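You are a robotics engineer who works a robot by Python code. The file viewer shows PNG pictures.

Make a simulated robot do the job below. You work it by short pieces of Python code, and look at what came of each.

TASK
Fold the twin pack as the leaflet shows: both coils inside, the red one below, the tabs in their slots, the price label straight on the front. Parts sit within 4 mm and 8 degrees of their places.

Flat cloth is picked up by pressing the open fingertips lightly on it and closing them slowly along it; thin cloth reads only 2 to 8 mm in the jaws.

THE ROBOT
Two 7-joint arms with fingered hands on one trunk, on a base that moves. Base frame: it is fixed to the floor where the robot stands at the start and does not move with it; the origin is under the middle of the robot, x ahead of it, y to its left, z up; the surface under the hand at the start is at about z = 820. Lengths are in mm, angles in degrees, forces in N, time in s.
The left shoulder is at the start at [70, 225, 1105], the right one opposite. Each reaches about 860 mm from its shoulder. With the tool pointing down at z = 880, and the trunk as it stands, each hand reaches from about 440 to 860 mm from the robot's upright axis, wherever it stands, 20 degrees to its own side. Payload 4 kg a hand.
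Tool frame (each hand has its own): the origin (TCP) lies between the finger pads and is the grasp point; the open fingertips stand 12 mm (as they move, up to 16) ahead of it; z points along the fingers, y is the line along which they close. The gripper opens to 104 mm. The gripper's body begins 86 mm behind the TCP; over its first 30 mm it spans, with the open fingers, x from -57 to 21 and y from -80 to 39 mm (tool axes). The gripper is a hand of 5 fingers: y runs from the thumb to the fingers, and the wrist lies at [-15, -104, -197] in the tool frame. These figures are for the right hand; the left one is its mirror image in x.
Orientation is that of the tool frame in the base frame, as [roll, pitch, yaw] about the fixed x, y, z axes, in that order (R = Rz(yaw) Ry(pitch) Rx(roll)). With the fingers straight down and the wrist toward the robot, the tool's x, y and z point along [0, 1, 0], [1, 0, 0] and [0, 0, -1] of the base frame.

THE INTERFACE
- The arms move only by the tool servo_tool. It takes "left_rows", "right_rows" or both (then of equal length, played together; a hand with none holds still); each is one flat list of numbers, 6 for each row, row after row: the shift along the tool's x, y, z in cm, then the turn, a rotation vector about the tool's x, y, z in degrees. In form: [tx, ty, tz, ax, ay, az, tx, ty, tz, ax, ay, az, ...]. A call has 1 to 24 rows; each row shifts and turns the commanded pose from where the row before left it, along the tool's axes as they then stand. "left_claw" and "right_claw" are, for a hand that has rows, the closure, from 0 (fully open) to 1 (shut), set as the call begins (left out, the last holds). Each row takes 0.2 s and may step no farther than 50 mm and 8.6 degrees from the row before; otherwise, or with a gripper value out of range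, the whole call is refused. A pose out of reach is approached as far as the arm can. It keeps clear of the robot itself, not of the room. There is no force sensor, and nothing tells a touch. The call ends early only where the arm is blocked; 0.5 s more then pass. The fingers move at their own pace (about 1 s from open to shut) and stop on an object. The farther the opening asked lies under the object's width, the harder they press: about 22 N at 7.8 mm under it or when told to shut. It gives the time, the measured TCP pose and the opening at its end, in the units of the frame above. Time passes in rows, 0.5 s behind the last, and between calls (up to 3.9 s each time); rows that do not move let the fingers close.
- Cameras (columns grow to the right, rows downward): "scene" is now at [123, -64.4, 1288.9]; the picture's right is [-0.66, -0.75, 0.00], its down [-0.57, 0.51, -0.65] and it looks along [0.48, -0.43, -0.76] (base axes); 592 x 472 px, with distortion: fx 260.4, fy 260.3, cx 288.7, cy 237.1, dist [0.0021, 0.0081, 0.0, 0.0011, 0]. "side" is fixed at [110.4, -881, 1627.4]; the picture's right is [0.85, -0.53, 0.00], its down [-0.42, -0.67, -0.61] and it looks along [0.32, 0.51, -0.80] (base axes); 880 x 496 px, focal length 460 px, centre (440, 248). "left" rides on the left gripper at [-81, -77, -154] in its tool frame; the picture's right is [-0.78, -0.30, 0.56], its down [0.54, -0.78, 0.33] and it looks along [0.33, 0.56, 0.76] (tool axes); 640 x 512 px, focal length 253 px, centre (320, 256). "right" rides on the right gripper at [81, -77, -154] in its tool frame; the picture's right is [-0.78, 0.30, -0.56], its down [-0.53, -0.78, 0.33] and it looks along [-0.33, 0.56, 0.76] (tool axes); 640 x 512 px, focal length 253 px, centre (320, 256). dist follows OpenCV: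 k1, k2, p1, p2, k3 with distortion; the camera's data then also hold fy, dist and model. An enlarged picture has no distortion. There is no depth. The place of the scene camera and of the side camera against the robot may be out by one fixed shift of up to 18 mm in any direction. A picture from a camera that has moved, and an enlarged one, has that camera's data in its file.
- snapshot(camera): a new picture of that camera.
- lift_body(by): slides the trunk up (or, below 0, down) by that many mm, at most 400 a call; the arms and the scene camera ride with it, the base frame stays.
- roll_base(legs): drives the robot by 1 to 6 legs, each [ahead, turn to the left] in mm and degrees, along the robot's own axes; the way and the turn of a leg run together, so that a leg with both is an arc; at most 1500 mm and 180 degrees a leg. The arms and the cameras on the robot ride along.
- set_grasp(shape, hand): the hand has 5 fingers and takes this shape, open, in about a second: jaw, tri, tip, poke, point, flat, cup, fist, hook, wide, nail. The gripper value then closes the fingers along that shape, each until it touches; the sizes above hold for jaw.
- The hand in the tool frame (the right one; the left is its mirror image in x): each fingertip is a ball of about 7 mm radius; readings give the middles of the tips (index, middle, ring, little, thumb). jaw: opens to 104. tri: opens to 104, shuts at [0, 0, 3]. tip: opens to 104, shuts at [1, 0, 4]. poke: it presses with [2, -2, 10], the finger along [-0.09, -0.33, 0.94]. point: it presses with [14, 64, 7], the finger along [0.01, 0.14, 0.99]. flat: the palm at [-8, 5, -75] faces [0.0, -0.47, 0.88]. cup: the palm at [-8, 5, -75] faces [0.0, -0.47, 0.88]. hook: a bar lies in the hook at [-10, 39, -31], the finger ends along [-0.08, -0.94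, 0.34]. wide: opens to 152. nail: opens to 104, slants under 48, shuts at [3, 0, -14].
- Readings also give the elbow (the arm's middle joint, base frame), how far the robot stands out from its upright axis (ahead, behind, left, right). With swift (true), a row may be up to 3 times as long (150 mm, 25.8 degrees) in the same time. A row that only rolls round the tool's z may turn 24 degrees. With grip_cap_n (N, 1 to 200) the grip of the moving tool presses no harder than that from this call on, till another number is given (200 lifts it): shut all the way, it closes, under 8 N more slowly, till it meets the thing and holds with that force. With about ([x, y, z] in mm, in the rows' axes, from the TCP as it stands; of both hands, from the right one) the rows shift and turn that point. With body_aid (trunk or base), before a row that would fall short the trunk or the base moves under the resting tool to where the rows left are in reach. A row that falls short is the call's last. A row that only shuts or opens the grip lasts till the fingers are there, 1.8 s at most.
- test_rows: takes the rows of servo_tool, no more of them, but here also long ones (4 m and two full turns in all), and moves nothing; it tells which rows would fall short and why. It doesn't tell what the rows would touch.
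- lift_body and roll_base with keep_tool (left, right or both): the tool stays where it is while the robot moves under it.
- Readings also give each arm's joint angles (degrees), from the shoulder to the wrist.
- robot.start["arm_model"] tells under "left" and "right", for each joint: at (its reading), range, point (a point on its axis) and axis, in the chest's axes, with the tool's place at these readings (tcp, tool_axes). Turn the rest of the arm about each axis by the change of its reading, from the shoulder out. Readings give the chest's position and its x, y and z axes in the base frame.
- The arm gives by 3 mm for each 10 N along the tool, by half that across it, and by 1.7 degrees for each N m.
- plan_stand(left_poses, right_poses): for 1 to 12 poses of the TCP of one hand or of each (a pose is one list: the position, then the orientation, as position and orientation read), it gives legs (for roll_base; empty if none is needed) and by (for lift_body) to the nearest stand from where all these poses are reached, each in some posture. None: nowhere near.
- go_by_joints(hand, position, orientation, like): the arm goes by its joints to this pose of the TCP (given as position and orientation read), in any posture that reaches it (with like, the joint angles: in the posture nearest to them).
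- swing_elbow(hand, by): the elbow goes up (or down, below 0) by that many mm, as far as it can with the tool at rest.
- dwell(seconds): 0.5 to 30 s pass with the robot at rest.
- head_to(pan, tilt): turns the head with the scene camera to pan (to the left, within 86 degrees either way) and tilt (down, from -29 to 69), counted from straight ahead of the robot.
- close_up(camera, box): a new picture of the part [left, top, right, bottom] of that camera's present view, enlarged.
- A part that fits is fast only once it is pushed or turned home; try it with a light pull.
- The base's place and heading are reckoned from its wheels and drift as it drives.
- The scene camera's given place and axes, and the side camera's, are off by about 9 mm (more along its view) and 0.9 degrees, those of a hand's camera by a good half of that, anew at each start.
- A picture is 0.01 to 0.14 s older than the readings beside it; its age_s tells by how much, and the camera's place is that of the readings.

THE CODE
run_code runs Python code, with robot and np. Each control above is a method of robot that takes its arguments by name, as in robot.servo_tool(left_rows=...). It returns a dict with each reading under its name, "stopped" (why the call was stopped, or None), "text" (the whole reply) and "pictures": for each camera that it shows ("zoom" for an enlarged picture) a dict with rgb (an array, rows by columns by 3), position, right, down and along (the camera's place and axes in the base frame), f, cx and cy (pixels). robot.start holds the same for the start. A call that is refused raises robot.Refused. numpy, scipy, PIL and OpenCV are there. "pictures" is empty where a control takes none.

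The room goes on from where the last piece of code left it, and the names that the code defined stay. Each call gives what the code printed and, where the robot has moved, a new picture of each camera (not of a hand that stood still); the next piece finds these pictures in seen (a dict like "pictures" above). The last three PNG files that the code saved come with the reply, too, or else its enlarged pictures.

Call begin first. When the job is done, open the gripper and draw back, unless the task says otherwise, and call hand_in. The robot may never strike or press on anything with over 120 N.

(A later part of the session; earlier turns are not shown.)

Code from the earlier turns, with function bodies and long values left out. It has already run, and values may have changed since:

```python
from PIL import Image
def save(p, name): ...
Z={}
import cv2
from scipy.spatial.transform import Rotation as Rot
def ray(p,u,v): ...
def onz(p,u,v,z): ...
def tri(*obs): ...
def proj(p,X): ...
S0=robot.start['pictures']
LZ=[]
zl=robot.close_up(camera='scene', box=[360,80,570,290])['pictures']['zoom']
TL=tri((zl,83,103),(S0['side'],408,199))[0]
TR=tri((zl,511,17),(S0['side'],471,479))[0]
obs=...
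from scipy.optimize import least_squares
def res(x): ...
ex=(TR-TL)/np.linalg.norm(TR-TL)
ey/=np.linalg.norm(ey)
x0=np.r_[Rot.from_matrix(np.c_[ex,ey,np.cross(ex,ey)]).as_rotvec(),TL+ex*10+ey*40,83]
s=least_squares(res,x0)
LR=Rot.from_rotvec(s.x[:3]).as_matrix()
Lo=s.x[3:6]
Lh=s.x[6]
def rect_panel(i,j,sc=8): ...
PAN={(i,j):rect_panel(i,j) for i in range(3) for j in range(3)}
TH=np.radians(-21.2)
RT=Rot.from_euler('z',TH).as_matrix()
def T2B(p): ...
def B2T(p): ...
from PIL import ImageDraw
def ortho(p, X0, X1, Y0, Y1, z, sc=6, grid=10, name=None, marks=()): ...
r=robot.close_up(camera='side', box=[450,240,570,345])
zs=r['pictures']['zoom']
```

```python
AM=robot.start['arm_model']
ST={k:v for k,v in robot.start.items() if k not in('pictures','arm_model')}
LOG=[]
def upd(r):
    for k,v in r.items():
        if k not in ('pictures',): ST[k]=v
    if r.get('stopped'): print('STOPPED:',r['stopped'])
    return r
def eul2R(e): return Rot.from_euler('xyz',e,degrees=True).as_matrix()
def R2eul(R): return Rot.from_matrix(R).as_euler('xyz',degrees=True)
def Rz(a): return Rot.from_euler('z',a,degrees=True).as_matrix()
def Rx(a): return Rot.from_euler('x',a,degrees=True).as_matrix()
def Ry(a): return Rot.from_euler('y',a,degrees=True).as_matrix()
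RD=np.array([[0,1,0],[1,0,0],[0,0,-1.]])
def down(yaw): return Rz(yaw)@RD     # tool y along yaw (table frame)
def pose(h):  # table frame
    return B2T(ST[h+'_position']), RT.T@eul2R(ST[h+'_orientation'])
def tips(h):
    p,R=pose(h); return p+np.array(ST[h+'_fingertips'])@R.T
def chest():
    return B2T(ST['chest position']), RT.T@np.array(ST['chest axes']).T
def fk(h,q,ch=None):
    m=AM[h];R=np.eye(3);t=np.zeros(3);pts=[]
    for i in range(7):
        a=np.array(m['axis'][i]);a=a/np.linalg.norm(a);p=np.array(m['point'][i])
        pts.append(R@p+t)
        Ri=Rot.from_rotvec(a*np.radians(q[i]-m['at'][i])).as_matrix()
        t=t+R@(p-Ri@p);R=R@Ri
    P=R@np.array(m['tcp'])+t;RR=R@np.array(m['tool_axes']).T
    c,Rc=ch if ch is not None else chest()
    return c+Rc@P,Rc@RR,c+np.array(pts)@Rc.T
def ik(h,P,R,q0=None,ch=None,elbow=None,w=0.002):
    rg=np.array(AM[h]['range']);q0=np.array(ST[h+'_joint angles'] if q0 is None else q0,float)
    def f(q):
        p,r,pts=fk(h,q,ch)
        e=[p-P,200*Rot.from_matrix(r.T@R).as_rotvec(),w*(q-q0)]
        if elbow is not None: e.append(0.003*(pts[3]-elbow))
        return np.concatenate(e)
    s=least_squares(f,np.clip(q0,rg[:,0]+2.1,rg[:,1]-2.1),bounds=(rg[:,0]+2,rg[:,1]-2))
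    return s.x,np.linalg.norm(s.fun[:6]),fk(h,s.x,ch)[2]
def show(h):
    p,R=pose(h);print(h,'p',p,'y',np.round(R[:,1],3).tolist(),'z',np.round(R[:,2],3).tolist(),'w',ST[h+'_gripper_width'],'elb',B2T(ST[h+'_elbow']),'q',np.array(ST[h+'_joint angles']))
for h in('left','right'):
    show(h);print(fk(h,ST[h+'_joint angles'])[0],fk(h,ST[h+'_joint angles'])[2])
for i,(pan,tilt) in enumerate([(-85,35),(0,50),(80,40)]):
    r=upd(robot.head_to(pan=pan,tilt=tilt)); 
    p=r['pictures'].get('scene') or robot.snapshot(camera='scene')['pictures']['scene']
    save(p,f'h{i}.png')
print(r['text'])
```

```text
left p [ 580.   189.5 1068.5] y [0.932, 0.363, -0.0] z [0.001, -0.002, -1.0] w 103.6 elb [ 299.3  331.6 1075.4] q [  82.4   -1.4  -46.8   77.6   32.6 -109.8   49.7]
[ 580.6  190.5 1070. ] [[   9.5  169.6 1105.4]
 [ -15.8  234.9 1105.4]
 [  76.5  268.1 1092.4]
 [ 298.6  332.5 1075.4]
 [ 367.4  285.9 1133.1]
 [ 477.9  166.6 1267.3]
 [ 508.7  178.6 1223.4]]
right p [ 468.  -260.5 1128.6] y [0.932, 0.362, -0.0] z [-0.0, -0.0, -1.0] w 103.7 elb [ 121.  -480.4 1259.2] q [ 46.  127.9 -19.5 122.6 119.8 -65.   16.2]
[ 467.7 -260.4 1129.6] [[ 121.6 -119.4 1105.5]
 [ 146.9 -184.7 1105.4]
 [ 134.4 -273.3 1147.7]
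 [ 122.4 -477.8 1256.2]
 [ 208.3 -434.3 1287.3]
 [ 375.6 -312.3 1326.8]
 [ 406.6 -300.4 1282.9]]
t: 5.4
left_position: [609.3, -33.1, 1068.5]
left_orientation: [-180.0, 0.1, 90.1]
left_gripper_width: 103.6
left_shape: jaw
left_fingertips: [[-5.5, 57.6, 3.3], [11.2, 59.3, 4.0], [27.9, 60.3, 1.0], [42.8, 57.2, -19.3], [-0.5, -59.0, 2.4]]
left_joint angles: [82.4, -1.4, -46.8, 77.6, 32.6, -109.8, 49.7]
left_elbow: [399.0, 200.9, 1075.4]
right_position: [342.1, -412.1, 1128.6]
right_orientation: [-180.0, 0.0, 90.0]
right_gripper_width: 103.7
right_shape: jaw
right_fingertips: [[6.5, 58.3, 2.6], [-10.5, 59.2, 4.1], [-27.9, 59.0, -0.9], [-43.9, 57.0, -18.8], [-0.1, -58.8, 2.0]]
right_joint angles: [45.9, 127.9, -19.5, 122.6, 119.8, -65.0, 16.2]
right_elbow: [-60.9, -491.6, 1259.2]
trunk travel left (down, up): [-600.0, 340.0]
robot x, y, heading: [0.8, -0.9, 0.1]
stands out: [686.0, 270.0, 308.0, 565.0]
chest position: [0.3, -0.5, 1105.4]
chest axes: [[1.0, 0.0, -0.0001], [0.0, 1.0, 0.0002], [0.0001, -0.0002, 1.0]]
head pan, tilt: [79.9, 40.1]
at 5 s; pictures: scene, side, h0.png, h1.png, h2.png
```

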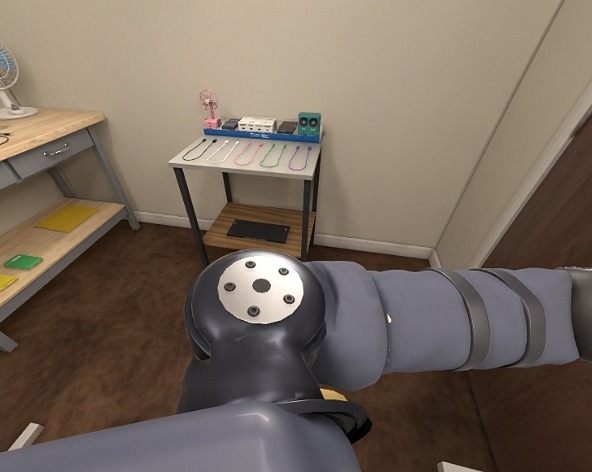

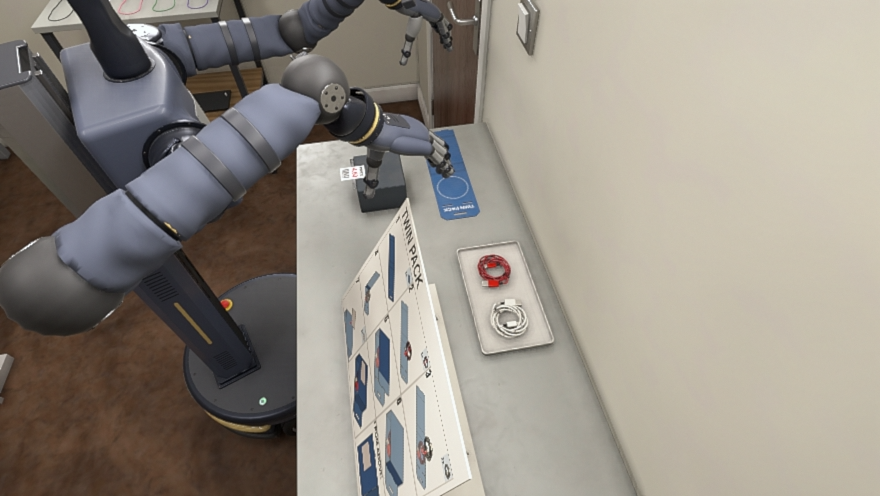

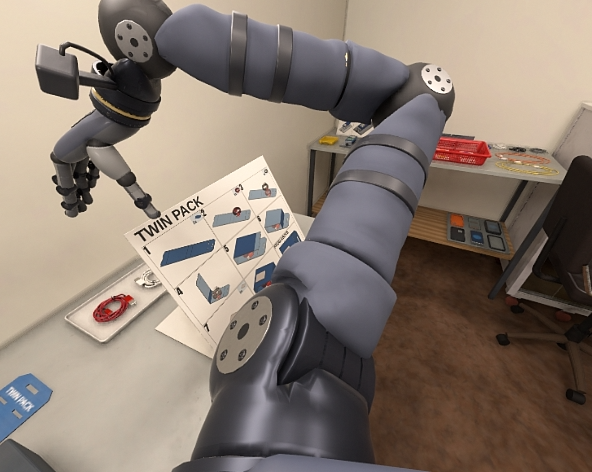

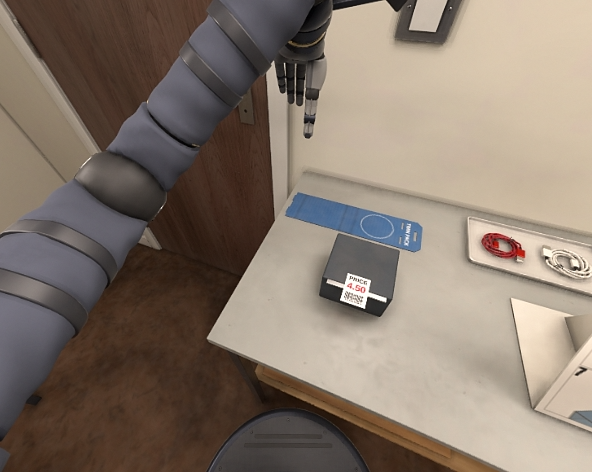

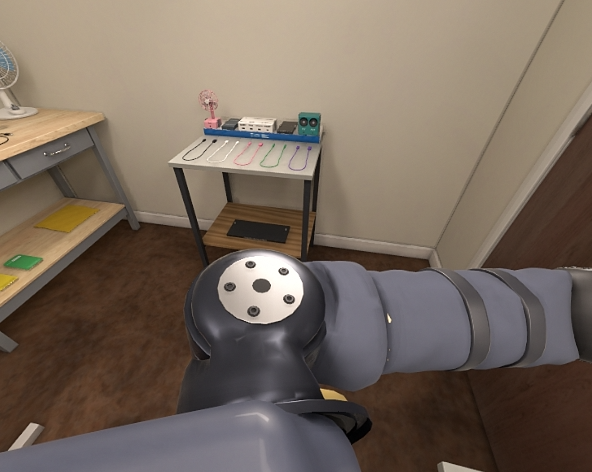

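```python
CMD={}
def sync(h): CMD[h]=pose(h)
def interp(a,b,step=25,astep=6,n=None):
    (p0,R0),(p1,R1)=a,b
    rv=Rot.from_matrix(R0.T@R1).as_rotvec()
    if n is None: n=max(1,int(np.ceil(max(np.linalg.norm(np.array(p1)-p0)/step,np.degrees(np.linalg.norm(rv))/astep))))
    return [(p0+(np.array(p1,float)-p0)*k/n,R0@Rot.from_rotvec(rv*k/n).as_matrix()) for k in range(1,n+1)]
def torows(start,path):
    rows=[];p,R=start
    for q,Q in path:
        rows+=list(R.T@(q-p)/10)+list(np.degrees(Rot.from_matrix(R.T@Q).as_rotvec()));p,R=q,Q
    return [float(x) for x in rows]
LAST={}
def play(paths,claw={},**kw):
    n=max(len(v) for v in paths.values())
    paths={h:list(v)+[v[-1]]*(n-len(v)) for h,v in paths.items()}
    for i in range(0,n,24):
        a=dict(kw)
        for h,v in paths.items():
            a[h+'_rows']=torows(CMD[h],v[i:i+24])
            if i==0 and claw.get(h) is not None: a[h+'_claw']=float(claw[h])
        r=upd(robot.servo_tool(**a));LAST['r']=r
        bad=bool(r.get('stopped'))
        for h,v in paths.items():
            CMD[h]=v[i:i+24][-1]
            e=pose(h)[0]-CMD[h][0]
            if np.linalg.norm(e)>12: print('LARGE ERROR',h,e);bad=True
        if bad:
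            print(r['text'][:600])
            for h in paths: sync(h)
            raise RuntimeError('move fell short')
    return r
def err(h):
    p,R=pose(h);return p-CMD[h][0],np.degrees(Rot.from_matrix(R@CMD[h][1].T).as_rotvec())
def go(h,p=None,R=None,step=25,astep=6,claw=None,hold=0,**kw):
    p=CMD[h][0] if p is None else np.array(p,float);R=CMD[h][1] if R is None else R
    path=interp(CMD[h],(p,R),step,astep);path+=[path[-1]]*hold
    return play({h:path},{h:claw},**kw)
def rel(h,d,**kw): return go(h,CMD[h][0]+np.array(d,float),**kw)
def test(h,*goals):
    path=[];a=CMD[h]
    for g in goals: g=(np.array(g[0],float),g[1]);path.append(g)
    r=robot.test_rows(**{h+'_rows':torows(CMD[h],path)});return r['text']
upd(robot.head_to(pan=-20,tilt=45))
upd(robot.lift_body(by=100))
sync('left');sync('right');show('left');show('right')
print(test('left',([600,120,960],down(0))))
r=go('left',[600,120,960],down(0));show('left');print(err('left'));print(r['text'])
```

```text
left p [ 580.4  190.5 1168.8] y [0.932, 0.363, -0.002] z [-0.001, -0.002, -1.0] w 103.6 elb [ 295.7  333.6 1172.9] q [  82.2   -1.4  -46.8   77.6   32.4 -109.7   49.6]
right p [ 468.  -260.1 1228.2] y [0.932, 0.362, -0.0] z [-0.001, 0.002, -1.0] w 103.7 elb [ 123.2 -477.2 1355.3] q [ 46.  127.8 -19.6 122.7 119.7 -65.   16.2]
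every row is in reach
left fingertips at the last pose, as now bent (base frame): [[655.0, -131.0, 958.0], [662.0, -116.0, 957.0], [669.0, -100.0, 961.0], [671.0, -85.0, 980.0], [548.0, -83.0, 959.0]]
left p [598.2 119.5 961.3] y [1.0, 0.003, -0.002] z [-0.002, 0.003, -1.0] w 103.6 elb [ 271.8  338.2 1085.3] q [ 68.    2.2 -67.3  78.1  36.6 -79.1  45.6]
(array([-1.8, -0.5,  1.3]), array([0.2, 0.1, 0.2]))
t: 11.7
left_position: [600.9, -104.9, 961.3]
left_orientation: [-179.9, -0.2, 69.0]
left_gripper_width: 103.6
left_shape: jaw
left_fingertips: [[-5.5, 57.6, 3.3], [11.2, 59.3, 4.0], [27.9, 60.3, 1.0], [42.8, 57.2, -19.3], [-0.5, -59.0, 2.4]]
left_joint angles: [68.0, 2.2, -67.3, 78.1, 36.6, -79.1, 45.6]
left_elbow: [375.7, 217.0, 1085.3]
right_position: [342.1, -411.8, 1228.7]
right_orientation: [-180.0, 0.0, 90.0]
right_gripper_width: 103.7
right_shape: jaw
right_fingertips: [[6.5, 58.3, 2.6], [-10.5, 59.2, 4.1], [-27.9, 59.0, -0.9], [-43.9, 57.0, -18.8], [-0.1, -58.8, 2.0]]
right_joint angles: [45.9, 127.9, -19.3, 122.5, 119.8, -65.2, 16.2]
right_elbow: [-58.2, -491.7, 1354.3]
left joints allow a turn about the tool's z of: [90.0, -60.0]
trunk travel left (down, up): [-700.0, 240.0]
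robot x, y, heading: [0.8, -0.9, 0.1]
stands out: [680.0, 270.0, 308.0, 565.0]
chest position: [0.6, -1.1, 1203.6]
chest axes: [[1.0, 0.0, -0.0001], [0.0, 1.0, 0.0002], [0.0001, -0.0002, 1.0]]
head pan, tilt: [-19.9, 45.0]
at 12 s; pictures: scene, right, left, side
```

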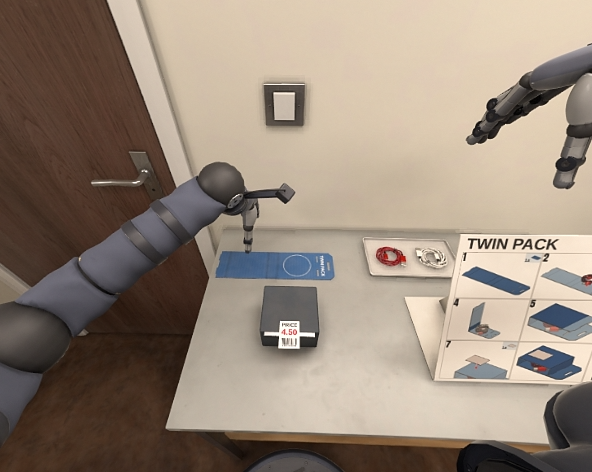

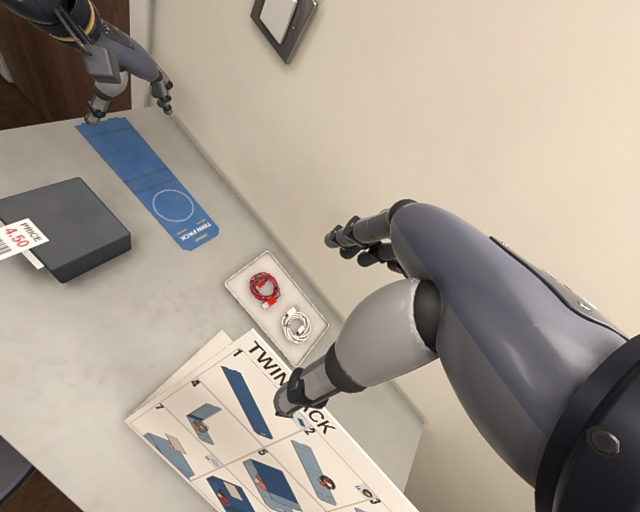

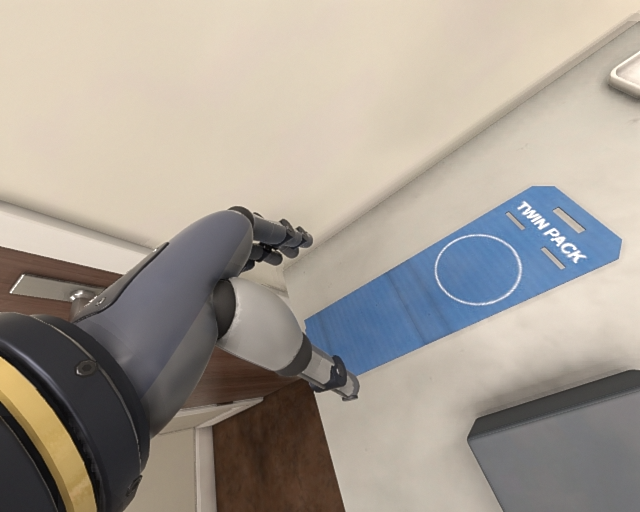

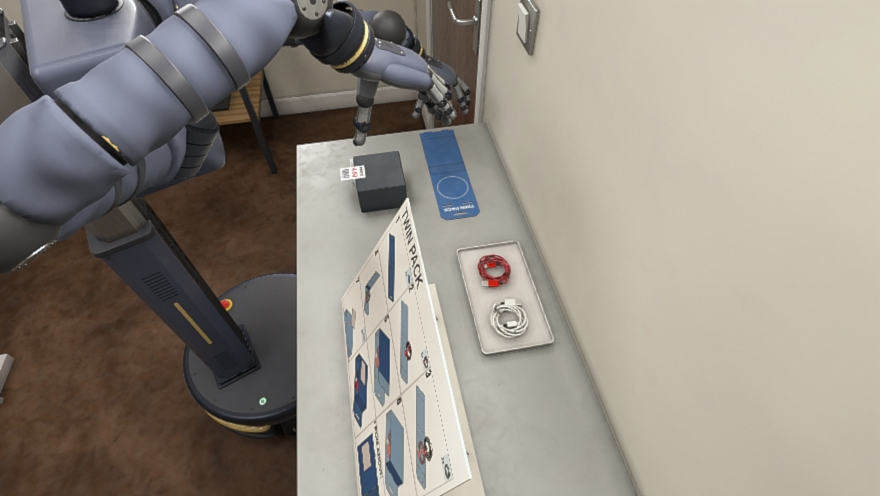

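```python
SIZE={'scene':(592,472),'side':(880,496),'left':(640,512),'right':(640,512)}
def snap(cam):
    p=robot.snapshot(camera=cam)['pictures'][cam];p['cam']=cam
    if cam in('left','right'): p['tool']=pose(cam)
    return p
def look(cam,c,rad,name=None):
    s=snap(cam);W,H=SIZE[cam]
    X=T2B(c);uv=proj(s,X);d=X-s['position']
    dz=d@s['along'];hh=max(s['f']*rad/dz*np.linalg.norm(d)/dz,H/13);hh=min(hh,H/2);hw=hh*W/H
    u=np.clip(uv[0],hw,W-hw);v=np.clip(uv[1],hh,H-hh)
    p=robot.close_up(camera=cam,box=[float(u-hw),float(v-hh),float(u+hw),float(v+hh)])['pictures']['zoom'];p['cam']=cam
    if 'tool' in s: p['tool']=s['tool']
    if name: save(p,name)
    return p
CAL=[]
def calshot(h):
    CAL.append(look(h,[609,-20,822],70));CAL.append(look(h,[609,90,822],140))
calshot('left')
views=[([600,60,930],down(0)),([610,30,930],down(-30)),([610,0,930],down(-60)),([610,-10,930],down(-90)),([600,40,960],Ry(15)@down(-40)),([600,60,940],Rx(15)@down(-20)),([600,60,950],Rx(-12)@down(-10)),([620,40,880],down(-45))]
for p,R in views:
    q,e,pts=ik('left',np.array(p,float),R);print(q,round(e,1),pts[3],pts[5])
print(test('left',*views[:4]))
```

```text
[ 65.9  -5.5 -70.8  72.3  32.  -76.9  49.9] 0.0 [ 283.3  296.  1076.1] [ 495.6   75.1 1127.3]
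[ 66.7  -7.2 -67.6  63.6  49.6 -64.2  13. ] 0.0 [ 287.4  287.6 1082.1] [ 527.1   95.3 1127.3]
[ 66.8 -16.5 -56.2  45.   64.6 -67.4 -32.8] 0.0 [ 295.5  237.3 1091.3] [ 570.8   98.  1127.3]
[ 81.7 -21.  -90.   24.9 119.3 -66.8 -73.6] 17.9 [ 311.8  214.4 1160.2] [ 599.6  102.6 1127.1]
[ 72.2 -15.7 -54.8  42.8  62.1 -78.4  -9.6] 0.0 [ 304.   245.5 1119. ] [ 583.1  118.7 1168.8]
[ 71.4  -8.5 -74.9  67.3  39.  -76.8  26.8] 0.0 [ 296.6  282.4 1105.3] [ 507.    57.1 1143.5]
[ 63.4   0.5 -64.1  75.9  43.4 -67.1  38.3] 0.0 [ 269.1  328.2 1063.7] [ 499.8  133.3 1136.1]
[ 62.8 -10.  -62.6  50.4  59.  -59.  -16.7] 0.0 [ 282.5  269.7 1064.6] [ 556.8  124.5 1077.3]
left hand would fall short: row 4 (row 4: the arm would meet the robot's body; short by 5.0 mm and 16.0 degrees; no clear posture reaches the last pose from here; it does with the base 100.0 mm ahead and 0.0 to the left; it does with the tool turned by [-11.0, -28.0, 0.0] degrees about the base axes; with body_aid the robot looks for a place from which the rows are in reach)
left fingertips at the last pose, as now bent (base frame): [[538.0, -281.0, 927.0], [554.0, -288.0, 927.0], [569.0, -295.0, 931.0], [584.0, -298.0, 950.0], [586.0, -174.0, 929.0]]
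at 12 s; pictures: scene, side, 045_zoom.png, 047_zoom.png
```

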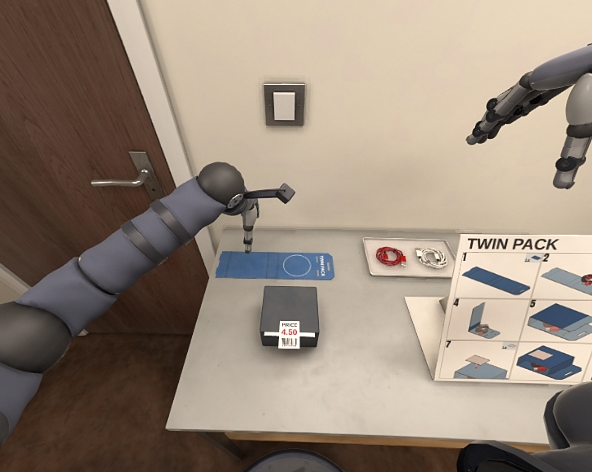

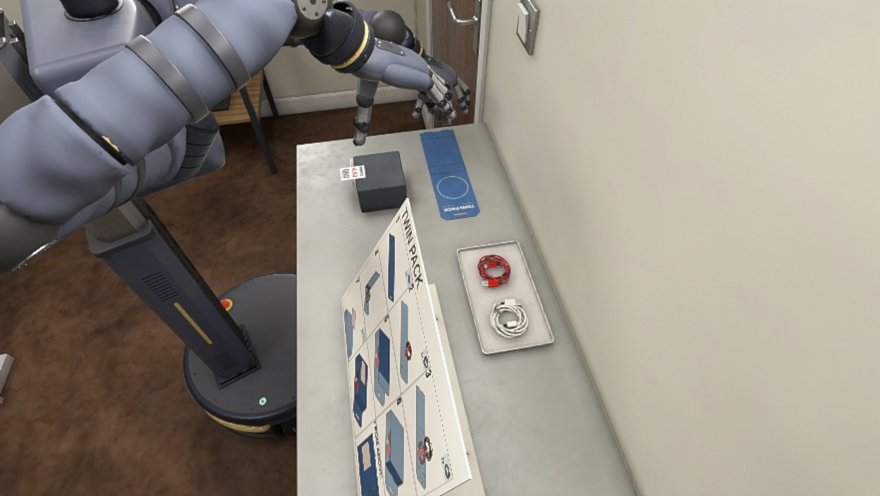

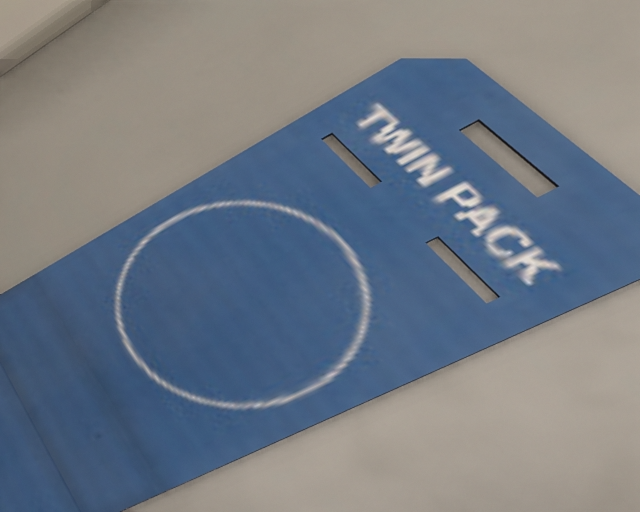

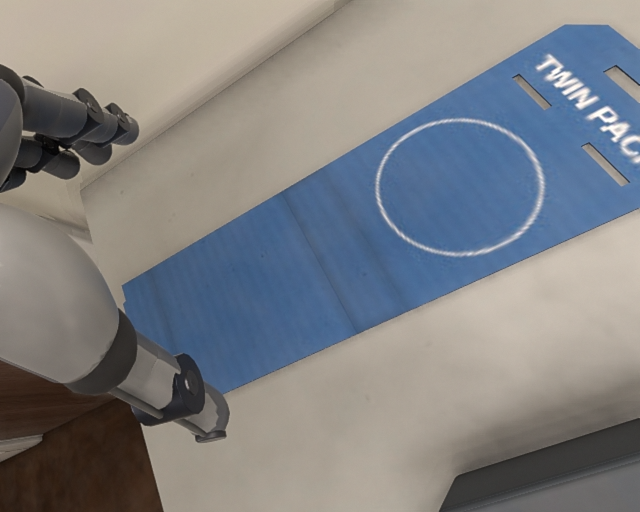

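```python
def calshot(h):
    CAL.append(look(h,[609,-20,822],90));CAL.append(look(h,[609,90,822],140))
for i in (0,1,2,4,5,6,7):
    p,R=views[i];go('left',p,R);calshot('left');print(i,err('left'),B2T(ST['left_elbow']))
go('left',[600,160,960],down(-30));calshot('left')
def sheet(ps,name,cols=3,w=426):
    ims=[Image.fromarray(p['rgb']) if isinstance(p,dict) else p for p in ps]
    ims=[im.resize((w,int(w*im.size[1]/im.size[0]))) for im in ims];h=max(im.size[1] for im in ims)
    S=Image.new('RGB',(w*cols,h*((len(ims)+cols-1)//cols)))
    for i,im in enumerate(ims): S.paste(im,(w*(i%cols),h*(i//cols)))
    S.save(name)
sheet(CAL[2::2],'s.png',4,320)
```

```text
0 (array([ 0.7,  0.6, -0.3]), array([0.1, 0.1, 0.2])) [ 286.9  304.2 1096.9]
1 (array([-1.1, -0.3,  2. ]), array([-0.1, -0.1, -0. ])) [ 300.2  306.3 1130.9]
2 (array([-1.5, -0.1,  0.4]), array([ 0. ,  0.1, -0.2])) [ 306.3  261.4 1139.5]
4 (array([ 0.5, -0.8,  0.9]), array([ 0.1, -0.1, -0.1])) [ 310.7  269.9 1168.8]
5 (array([-0.3, -1.8,  0.5]), array([ 0.3, -0.2, -0.1])) [ 309.3  291.5 1171.4]
6 (array([-0.3,  0.5, -0.4]), array([-0. , -0.2,  0.2])) [ 281.7  355.6 1128.7]
7 (array([-0. ,  0.6,  1.1]), array([-0. , -0.1, -0.1])) [ 293.7  289.  1109.7]
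at 24 s; pictures: scene, left, side, s.png
```

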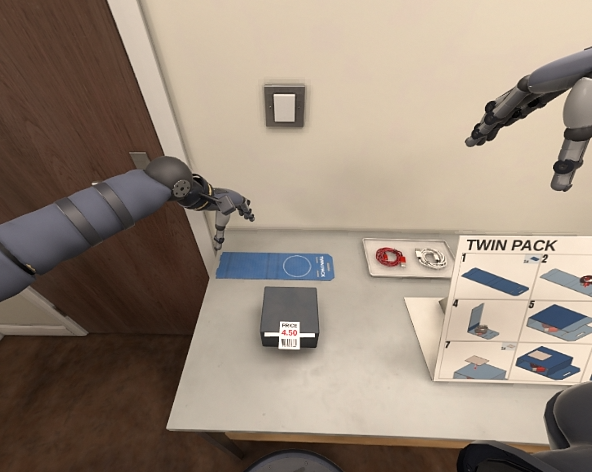

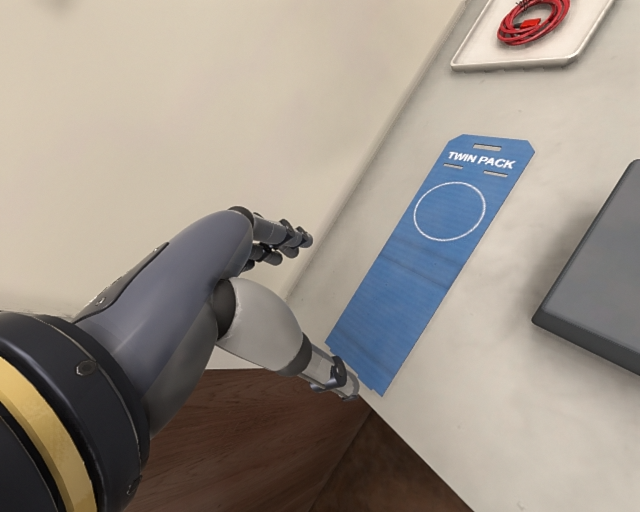

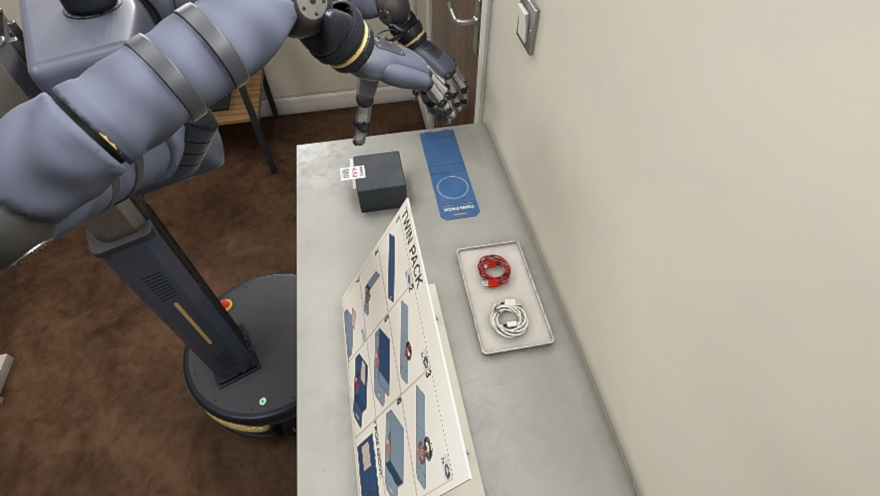

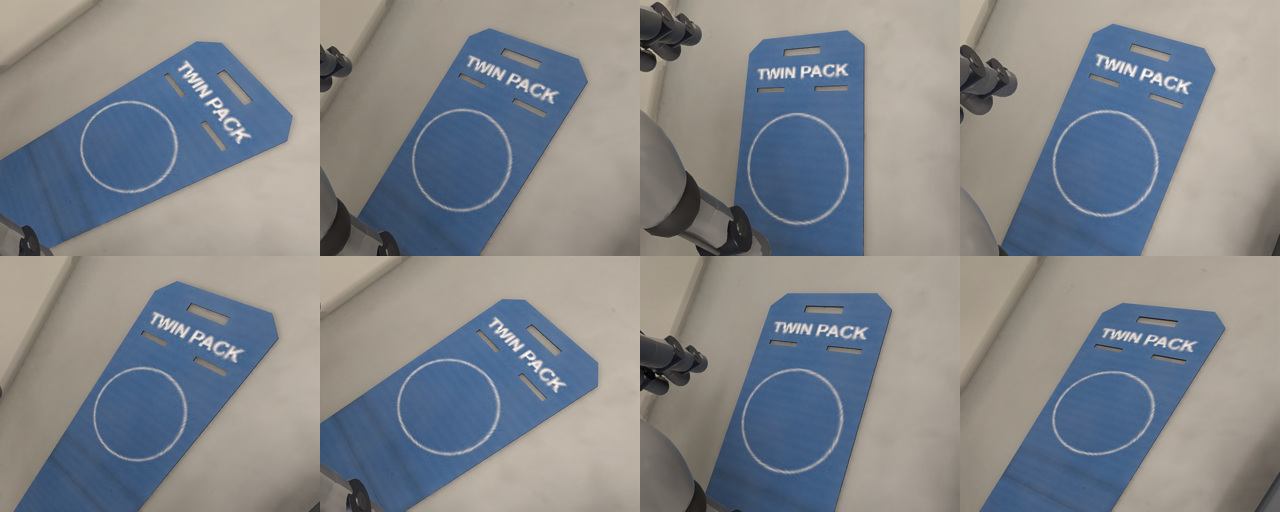

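```python
OFF=np.zeros(3)
def cloud():
    P=[]
    for a in np.linspace(0,1,16):
        for y in np.linspace(-266,-690,22): P.append([324+146*a,y,820+268*a])
    C={'leaflet':np.array(P)}
    C['disp']=np.array([[x,y,894] for x in np.linspace(375,492,8) for y in np.linspace(-42,80,8)])
    C['table']=np.array([[x,y,820] for x in np.linspace(235,774,28) for y in np.linspace(-700,242,48)])
    C['wall']=np.array([[770,y,z] for y in np.linspace(-700,900,60) for z in np.linspace(600,1600,40)]+[[712,y,1040] for y in np.linspace(380,540,8)])
    return C
CL=cloud()
def segd(P,a,b):
    d=b-a;t=np.clip((P-a)@d/(d@d+1e-9),0,1);return np.linalg.norm(P-a-t[:,None]*d,axis=1).min()
def caps(h,q,ch=None):
    p,R,pts=fk(h,q,ch);s=1 if h=='right' else -1
    T=lambda x,y,z:p+R@np.array([s*x,y,z])
    return [('upper',pts[1],pts[3],62),('fore',pts[3],pts[5],52),('wrist',pts[5],T(-15,-60,-138),48),('cam',T(81,-77,-154),T(70,-95,-180),32),('palm',T(-17,-60,-138),T(-17,5,-90),40)]
def clear(h,q,ch=None):
    out={}
    for k,P in CL.items():
        m=min((segd(P,a,b)-r,n) for n,a,b,r in caps(h,q,ch));out[k]=(round(m[0]),m[1])
    return out
def plan(h,goals,n=4,q=None,ch=None,start=None):
    a=start or CMD[h];q=ST[h+'_joint angles'] if q is None else q
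    for g in goals:
        g=(np.array(g[0],float),g[1]);worst={};emax=0
        for P,R in interp(a,g,n=n):
            q,e,pts=ik(h,P,R,q,ch);emax=max(emax,e)
            for k,v in clear(h,q,ch).items(): worst[k]=min(worst.get(k,(9999,'')),v)
        print(np.round(q),'e',round(emax,1),'elb',np.round(pts[3]),worst);a=g
    return q
print(clear('left',ST['left_joint angles']),clear('right',ST['right_joint angles']))
plan('left',[([520,330,1050],down(-10))])
rv=[([520,-100,1130],down(20)),([590,-100,960],down(20)),([600,-60,930],down(50)),([600,-40,930],down(75)),([590,-60,950],Ry(15)@down(40)),([600,-80,950],Rx(-15)@down(20)),([610,-60,880],down(40)),([600,-90,940],down(-5))]
plan('right',rv)
```

```text
{'leaflet': (365, 'cam'), 'disp': (179, 'palm'), 'table': (192, 'palm'), 'wall': (119, 'palm')} {'leaflet': (192, 'palm'), 'disp': (352, 'upper'), 'table': (336, 'upper'), 'wall': (252, 'palm')}
[ 88.  41. -81.  96.  74. -65.  26.] e 0.0 elb [ 154.  518. 1202.] {'leaflet': (398, 'cam'), 'disp': (205, 'palm'), 'table': (213, 'palm'), 'wall': (139, 'palm')}
[ -3. 139.   7. 130.  97. -36.  59.] e 0.0 elb [ 253. -372. 1459.] {'leaflet': (158, 'palm'), 'disp': (296, 'palm'), 'table': (336, 'upper'), 'wall': (200, 'palm')}
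[-42. 130.  16. 120.  51. -33.  88.] e 0.0 elb [ 384. -359. 1357.] {'leaflet': (79, 'fore'), 'disp': (163, 'palm'), 'table': (190, 'palm'), 'wall': (130, 'palm')}
[-48. 142.  10. 108.  48.  -2.  73.] e 0.0 elb [ 413. -298. 1367.] {'leaflet': (74, 'fore'), 'disp': (139, 'palm'), 'table': (160, 'palm'), 'wall': (114, 'palm')}
[-53. 145.  11.  98.  19.  20.  85.] e 0.0 elb [ 426. -275. 1358.] {'leaflet': (86, 'fore'), 'disp': (138, 'palm'), 'table': (160, 'palm'), 'wall': (113, 'palm')}
[-46. 145.  11. 102. -31.  16. 170.] e 0.0 elb [ 410. -282. 1381.] {'leaflet': (103, 'fore'), 'disp': (143, 'palm'), 'table': (164, 'palm'), 'wall': (103, 'palm')}
[-49. 145.  22. 114.  61. -43.  84.] e 62.5 elb [ 417. -276. 1374.] {'leaflet': (84, 'fore'), 'disp': (151, 'palm'), 'table': (175, 'palm'), 'wall': (100, 'palm')}
[-62. 133.  25. 106.  42. -17.  77.] e 0.0 elb [ 430. -327. 1299.] {'leaflet': (44, 'fore'), 'disp': (108, 'cam'), 'table': (111, 'palm'), 'wall': (106, 'palm')}
[-56. 132.  32. 118.  52. -57. 109.] e 0.0 elb [ 418. -335. 1321.] {'leaflet': (49, 'fore'), 'disp': (120, 'palm'), 'table': (125, 'palm'), 'wall': (110, 'palm')}
at 24 s; pictures: none, as the robot has not moved
```

```python
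go('left',[520,330,1050],down(-10))
go('right',[540,-90,1100],down(25));show('right')
r=upd(robot.swing_elbow(hand='right',by=-150));show('right');print(clear('right',ST['right_joint angles']),err('right'))
plan('right',rv[1:])
```

```text
right p [ 539.7  -92.7 1099.5] y [0.905, 0.426, 0.003] z [0.004, -0.0, -1.0] w 103.8 elb [ 293.  -387.1 1418.4] q [-11.8 132.1  12.4 127.3  88.9 -37.7  57.3]
right p [ 539.4  -92.1 1097.7] y [0.905, 0.426, 0.003] z [0.005, -0.002, -1.0] w 103.8 elb [ 345.1 -439.1 1275.4] q [-48.7 107.3  62.3 127.5  77.4 -68.8  53.2]
{'leaflet': (154, 'wrist'), 'disp': (268, 'palm'), 'table': (329, 'palm'), 'wall': (179, 'palm')} (array([-0.6, -2.1, -2.3]), array([-0.1, -0.3,  0.2]))
[-64. 112.  50. 120.  54. -51.  68.] e 0.0 elb [ 376. -418. 1256.] {'leaflet': (54, 'fore'), 'disp': (163, 'palm'), 'table': (190, 'palm'), 'wall': (130, 'palm')}
[-64. 120.  41. 108.  78. -27.  26.] e 0.0 elb [ 402. -385. 1272.] {'leaflet': (45, 'fore'), 'disp': (139, 'palm'), 'table': (160, 'palm'), 'wall': (114, 'palm')}
[-64. 127.  38.  98. 131. -26. -41.] e 0.0 elb [ 420. -353. 1285.] {'leaflet': (51, 'fore'), 'disp': (138, 'palm'), 'table': (160, 'palm'), 'wall': (113, 'palm')}
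[-47. 142.  14. 102. 139. -18.  -1.] e 0.0 elb [ 411. -296. 1372.] {'leaflet': (80, 'fore'), 'disp': (143, 'palm'), 'table': (164, 'palm'), 'wall': (103, 'palm')}
[-49. 145.  22. 114.  61. -44.  84.] e 0.0 elb [ 417. -277. 1374.] {'leaflet': (118, 'fore'), 'disp': (151, 'palm'), 'table': (177, 'palm'), 'wall': (107, 'palm')}
[-62. 133.  25. 106.  42. -18.  77.] e 0.0 elb [ 430. -327. 1298.] {'leaflet': (44, 'fore'), 'disp': (108, 'cam'), 'table': (111, 'palm'), 'wall': (106, 'palm')}
[-56. 132.  33. 117.  52. -57. 109.] e 0.0 elb [ 418. -335. 1320.] {'leaflet': (48, 'fore'), 'disp': (120, 'palm'), 'table': (125, 'palm'), 'wall': (110, 'palm')}
at 30 s; pictures: scene, right, left, side
```

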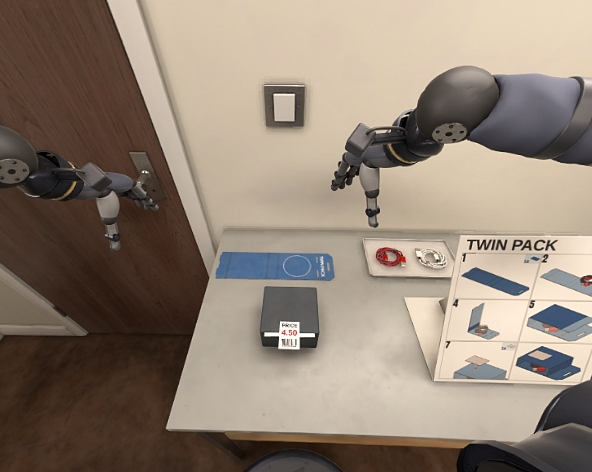

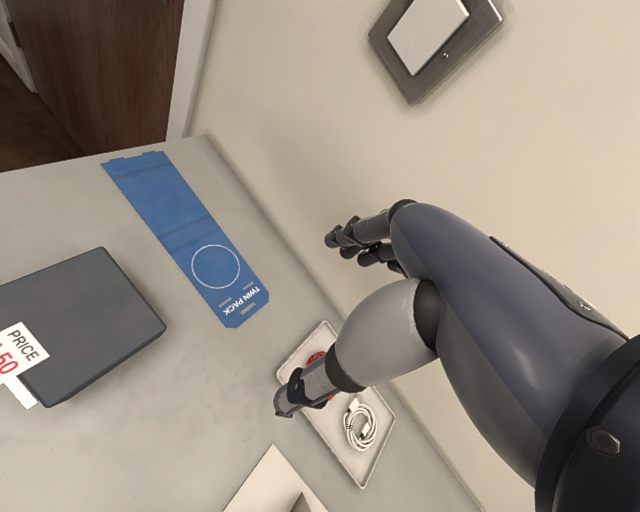

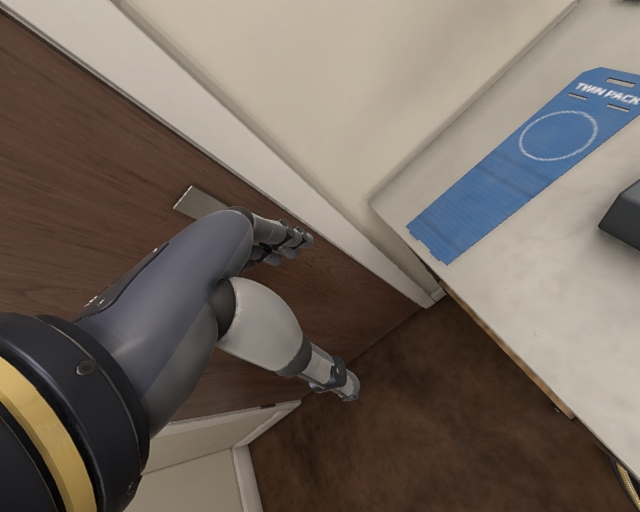

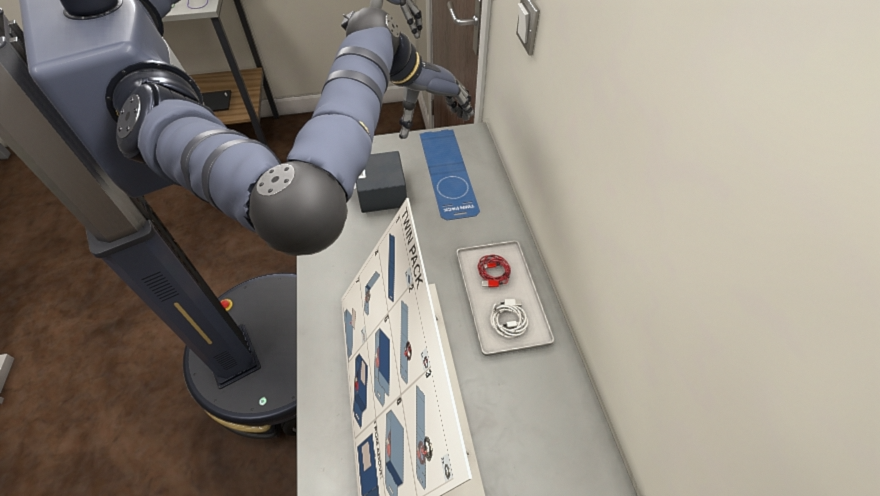

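```python
rv=[([590,-40,1020],down(25)),([600,0,980],down(50)),([600,20,970],down(75)),([590,0,1000],Ry(15)@down(40)),([600,-20,1000],Rx(-15)@down(20)),([620,10,930],down(40)),([610,-20,990],down(0)),([540,-90,1100],down(25))]
plan('right',rv)
print(test('right',*rv))
```

```text
[-63. 120.  59. 118.  65. -56.  63.] e 0.0 elb [ 400. -384. 1281.] {'leaflet': (111, 'fore'), 'disp': (203, 'palm'), 'table': (250, 'palm'), 'wall': (128, 'palm')}
[-64. 127.  50. 108.  80. -34.  31.] e 0.0 elb [ 420. -352. 1288.] {'leaflet': (100, 'fore'), 'disp': (175, 'palm'), 'table': (210, 'palm'), 'wall': (114, 'palm')}
[-64. 133.  45.  97. 124. -29. -27.] e 0.0 elb [ 434. -320. 1299.] {'leaflet': (101, 'fore'), 'disp': (168, 'palm'), 'table': (200, 'palm'), 'wall': (113, 'palm')}
[-47. 144.  26. 100. 127. -27.  16.] e 0.0 elb [ 411. -281. 1380.] {'leaflet': (127, 'fore'), 'disp': (175, 'palm'), 'table': (206, 'palm'), 'wall': (103, 'palm')}
[-52. 145.  39. 110.  72. -56.  75.] e 0.0 elb [ 424. -269. 1365.] {'leaflet': (174, 'fore'), 'disp': (190, 'palm'), 'table': (227, 'palm'), 'wall': (107, 'palm')}
[-64. 138.  38. 104.  63. -27.  61.] e 0.0 elb [ 441. -300. 1304.] {'leaflet': (102, 'fore'), 'disp': (149, 'wrist'), 'table': (160, 'palm'), 'wall': (96, 'palm')}
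[-57. 139.  44. 112.  63. -60. 100.] e 0.0 elb [ 430. -298. 1334.] {'leaflet': (108, 'fore'), 'disp': (157, 'palm'), 'table': (175, 'palm'), 'wall': (100, 'palm')}
[-33. 112.  43. 127.  80. -62.  55.] e 0.0 elb [ 335. -435. 1314.] {'leaflet': (149, 'fore'), 'disp': (199, 'palm'), 'table': (248, 'palm'), 'wall': (131, 'palm')}
every row is in reach
right fingertips at the last pose, as now bent (base frame): [[528.0, -269.0, 1097.0], [530.0, -286.0, 1096.0], [531.0, -303.0, 1100.0], [530.0, -318.0, 1119.0], [411.0, -283.0, 1098.0]]
at 30 s; pictures: scene, side
```

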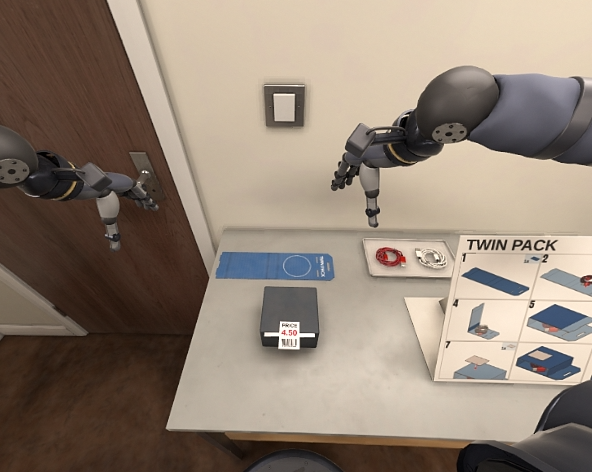

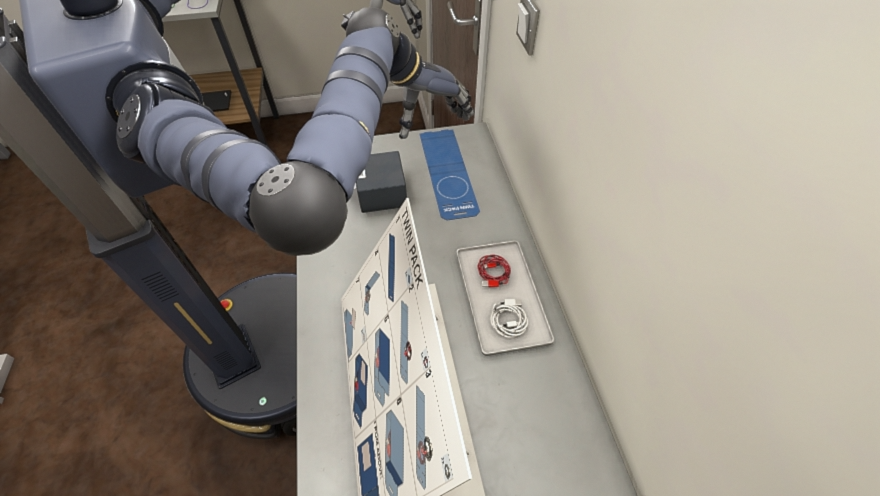

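```python
calshot('left');calshot('right')
for p,R in rv:
    go('right',p,R);calshot('right');c=clear('right',ST['right_joint angles']);print(err('right'),c['leaflet'],np.array(ST['right_joint angles']))
    if c['leaflet'][0]<50: break
calshot('scene');calshot('side')
sheet(CAL[20::2],'s.png',4,320)
```

```text
(array([ 0.6, -0.2,  1. ]), array([-0.1, -0.2,  0.2])) (130, 'fore') [-51.2 124.7  44.2 117.5  67.8 -49.   66.1]
(array([-0. ,  1.1, -0.3]), array([-0.2,  0.1,  0.2])) (116, 'fore') [-56.7 131.6  39.9 107.7  83.5 -28.   33. ]
(array([ 0.2, -0.6, -1.2]), array([-0.3,  0.1, -0.2])) (107, 'fore') [-65.  132.2  47.6  97.3 120.8 -30.5 -24.8]
(array([ 1.2, -0.4, -0.1]), array([-0.1, -0. , -0.2])) (159, 'fore') [-49.5 140.1  31.6 100.7 118.5 -32.1  21.4]
(array([-0.4, -0.6, -1.7]), array([-0.3,  0.1,  0.1])) (186, 'fore') [-50.  147.1  35.9 110.7  73.3 -53.6  75.4]
(array([-0.9, -1.8, -0.2]), array([-0.4, -0.1,  0.1])) (100, 'fore') [-63.4 137.4  38.  104.2  62.8 -27.1  61.6]
(array([ 0.4, -0. , -1.6]), array([ 0.1,  0.1, -0.1])) (144, 'fore') [-57.  138.   43.8 112.6  63.1 -60.2  99.5]
(array([-0.9, -1.5,  1.4]), array([ 0.1, -0.4,  0.1])) (155, 'wrist') [-29.3 112.3  40.2 127.5  80.8 -60.7  54.7]
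at 43 s; pictures: scene, side, s.png
```

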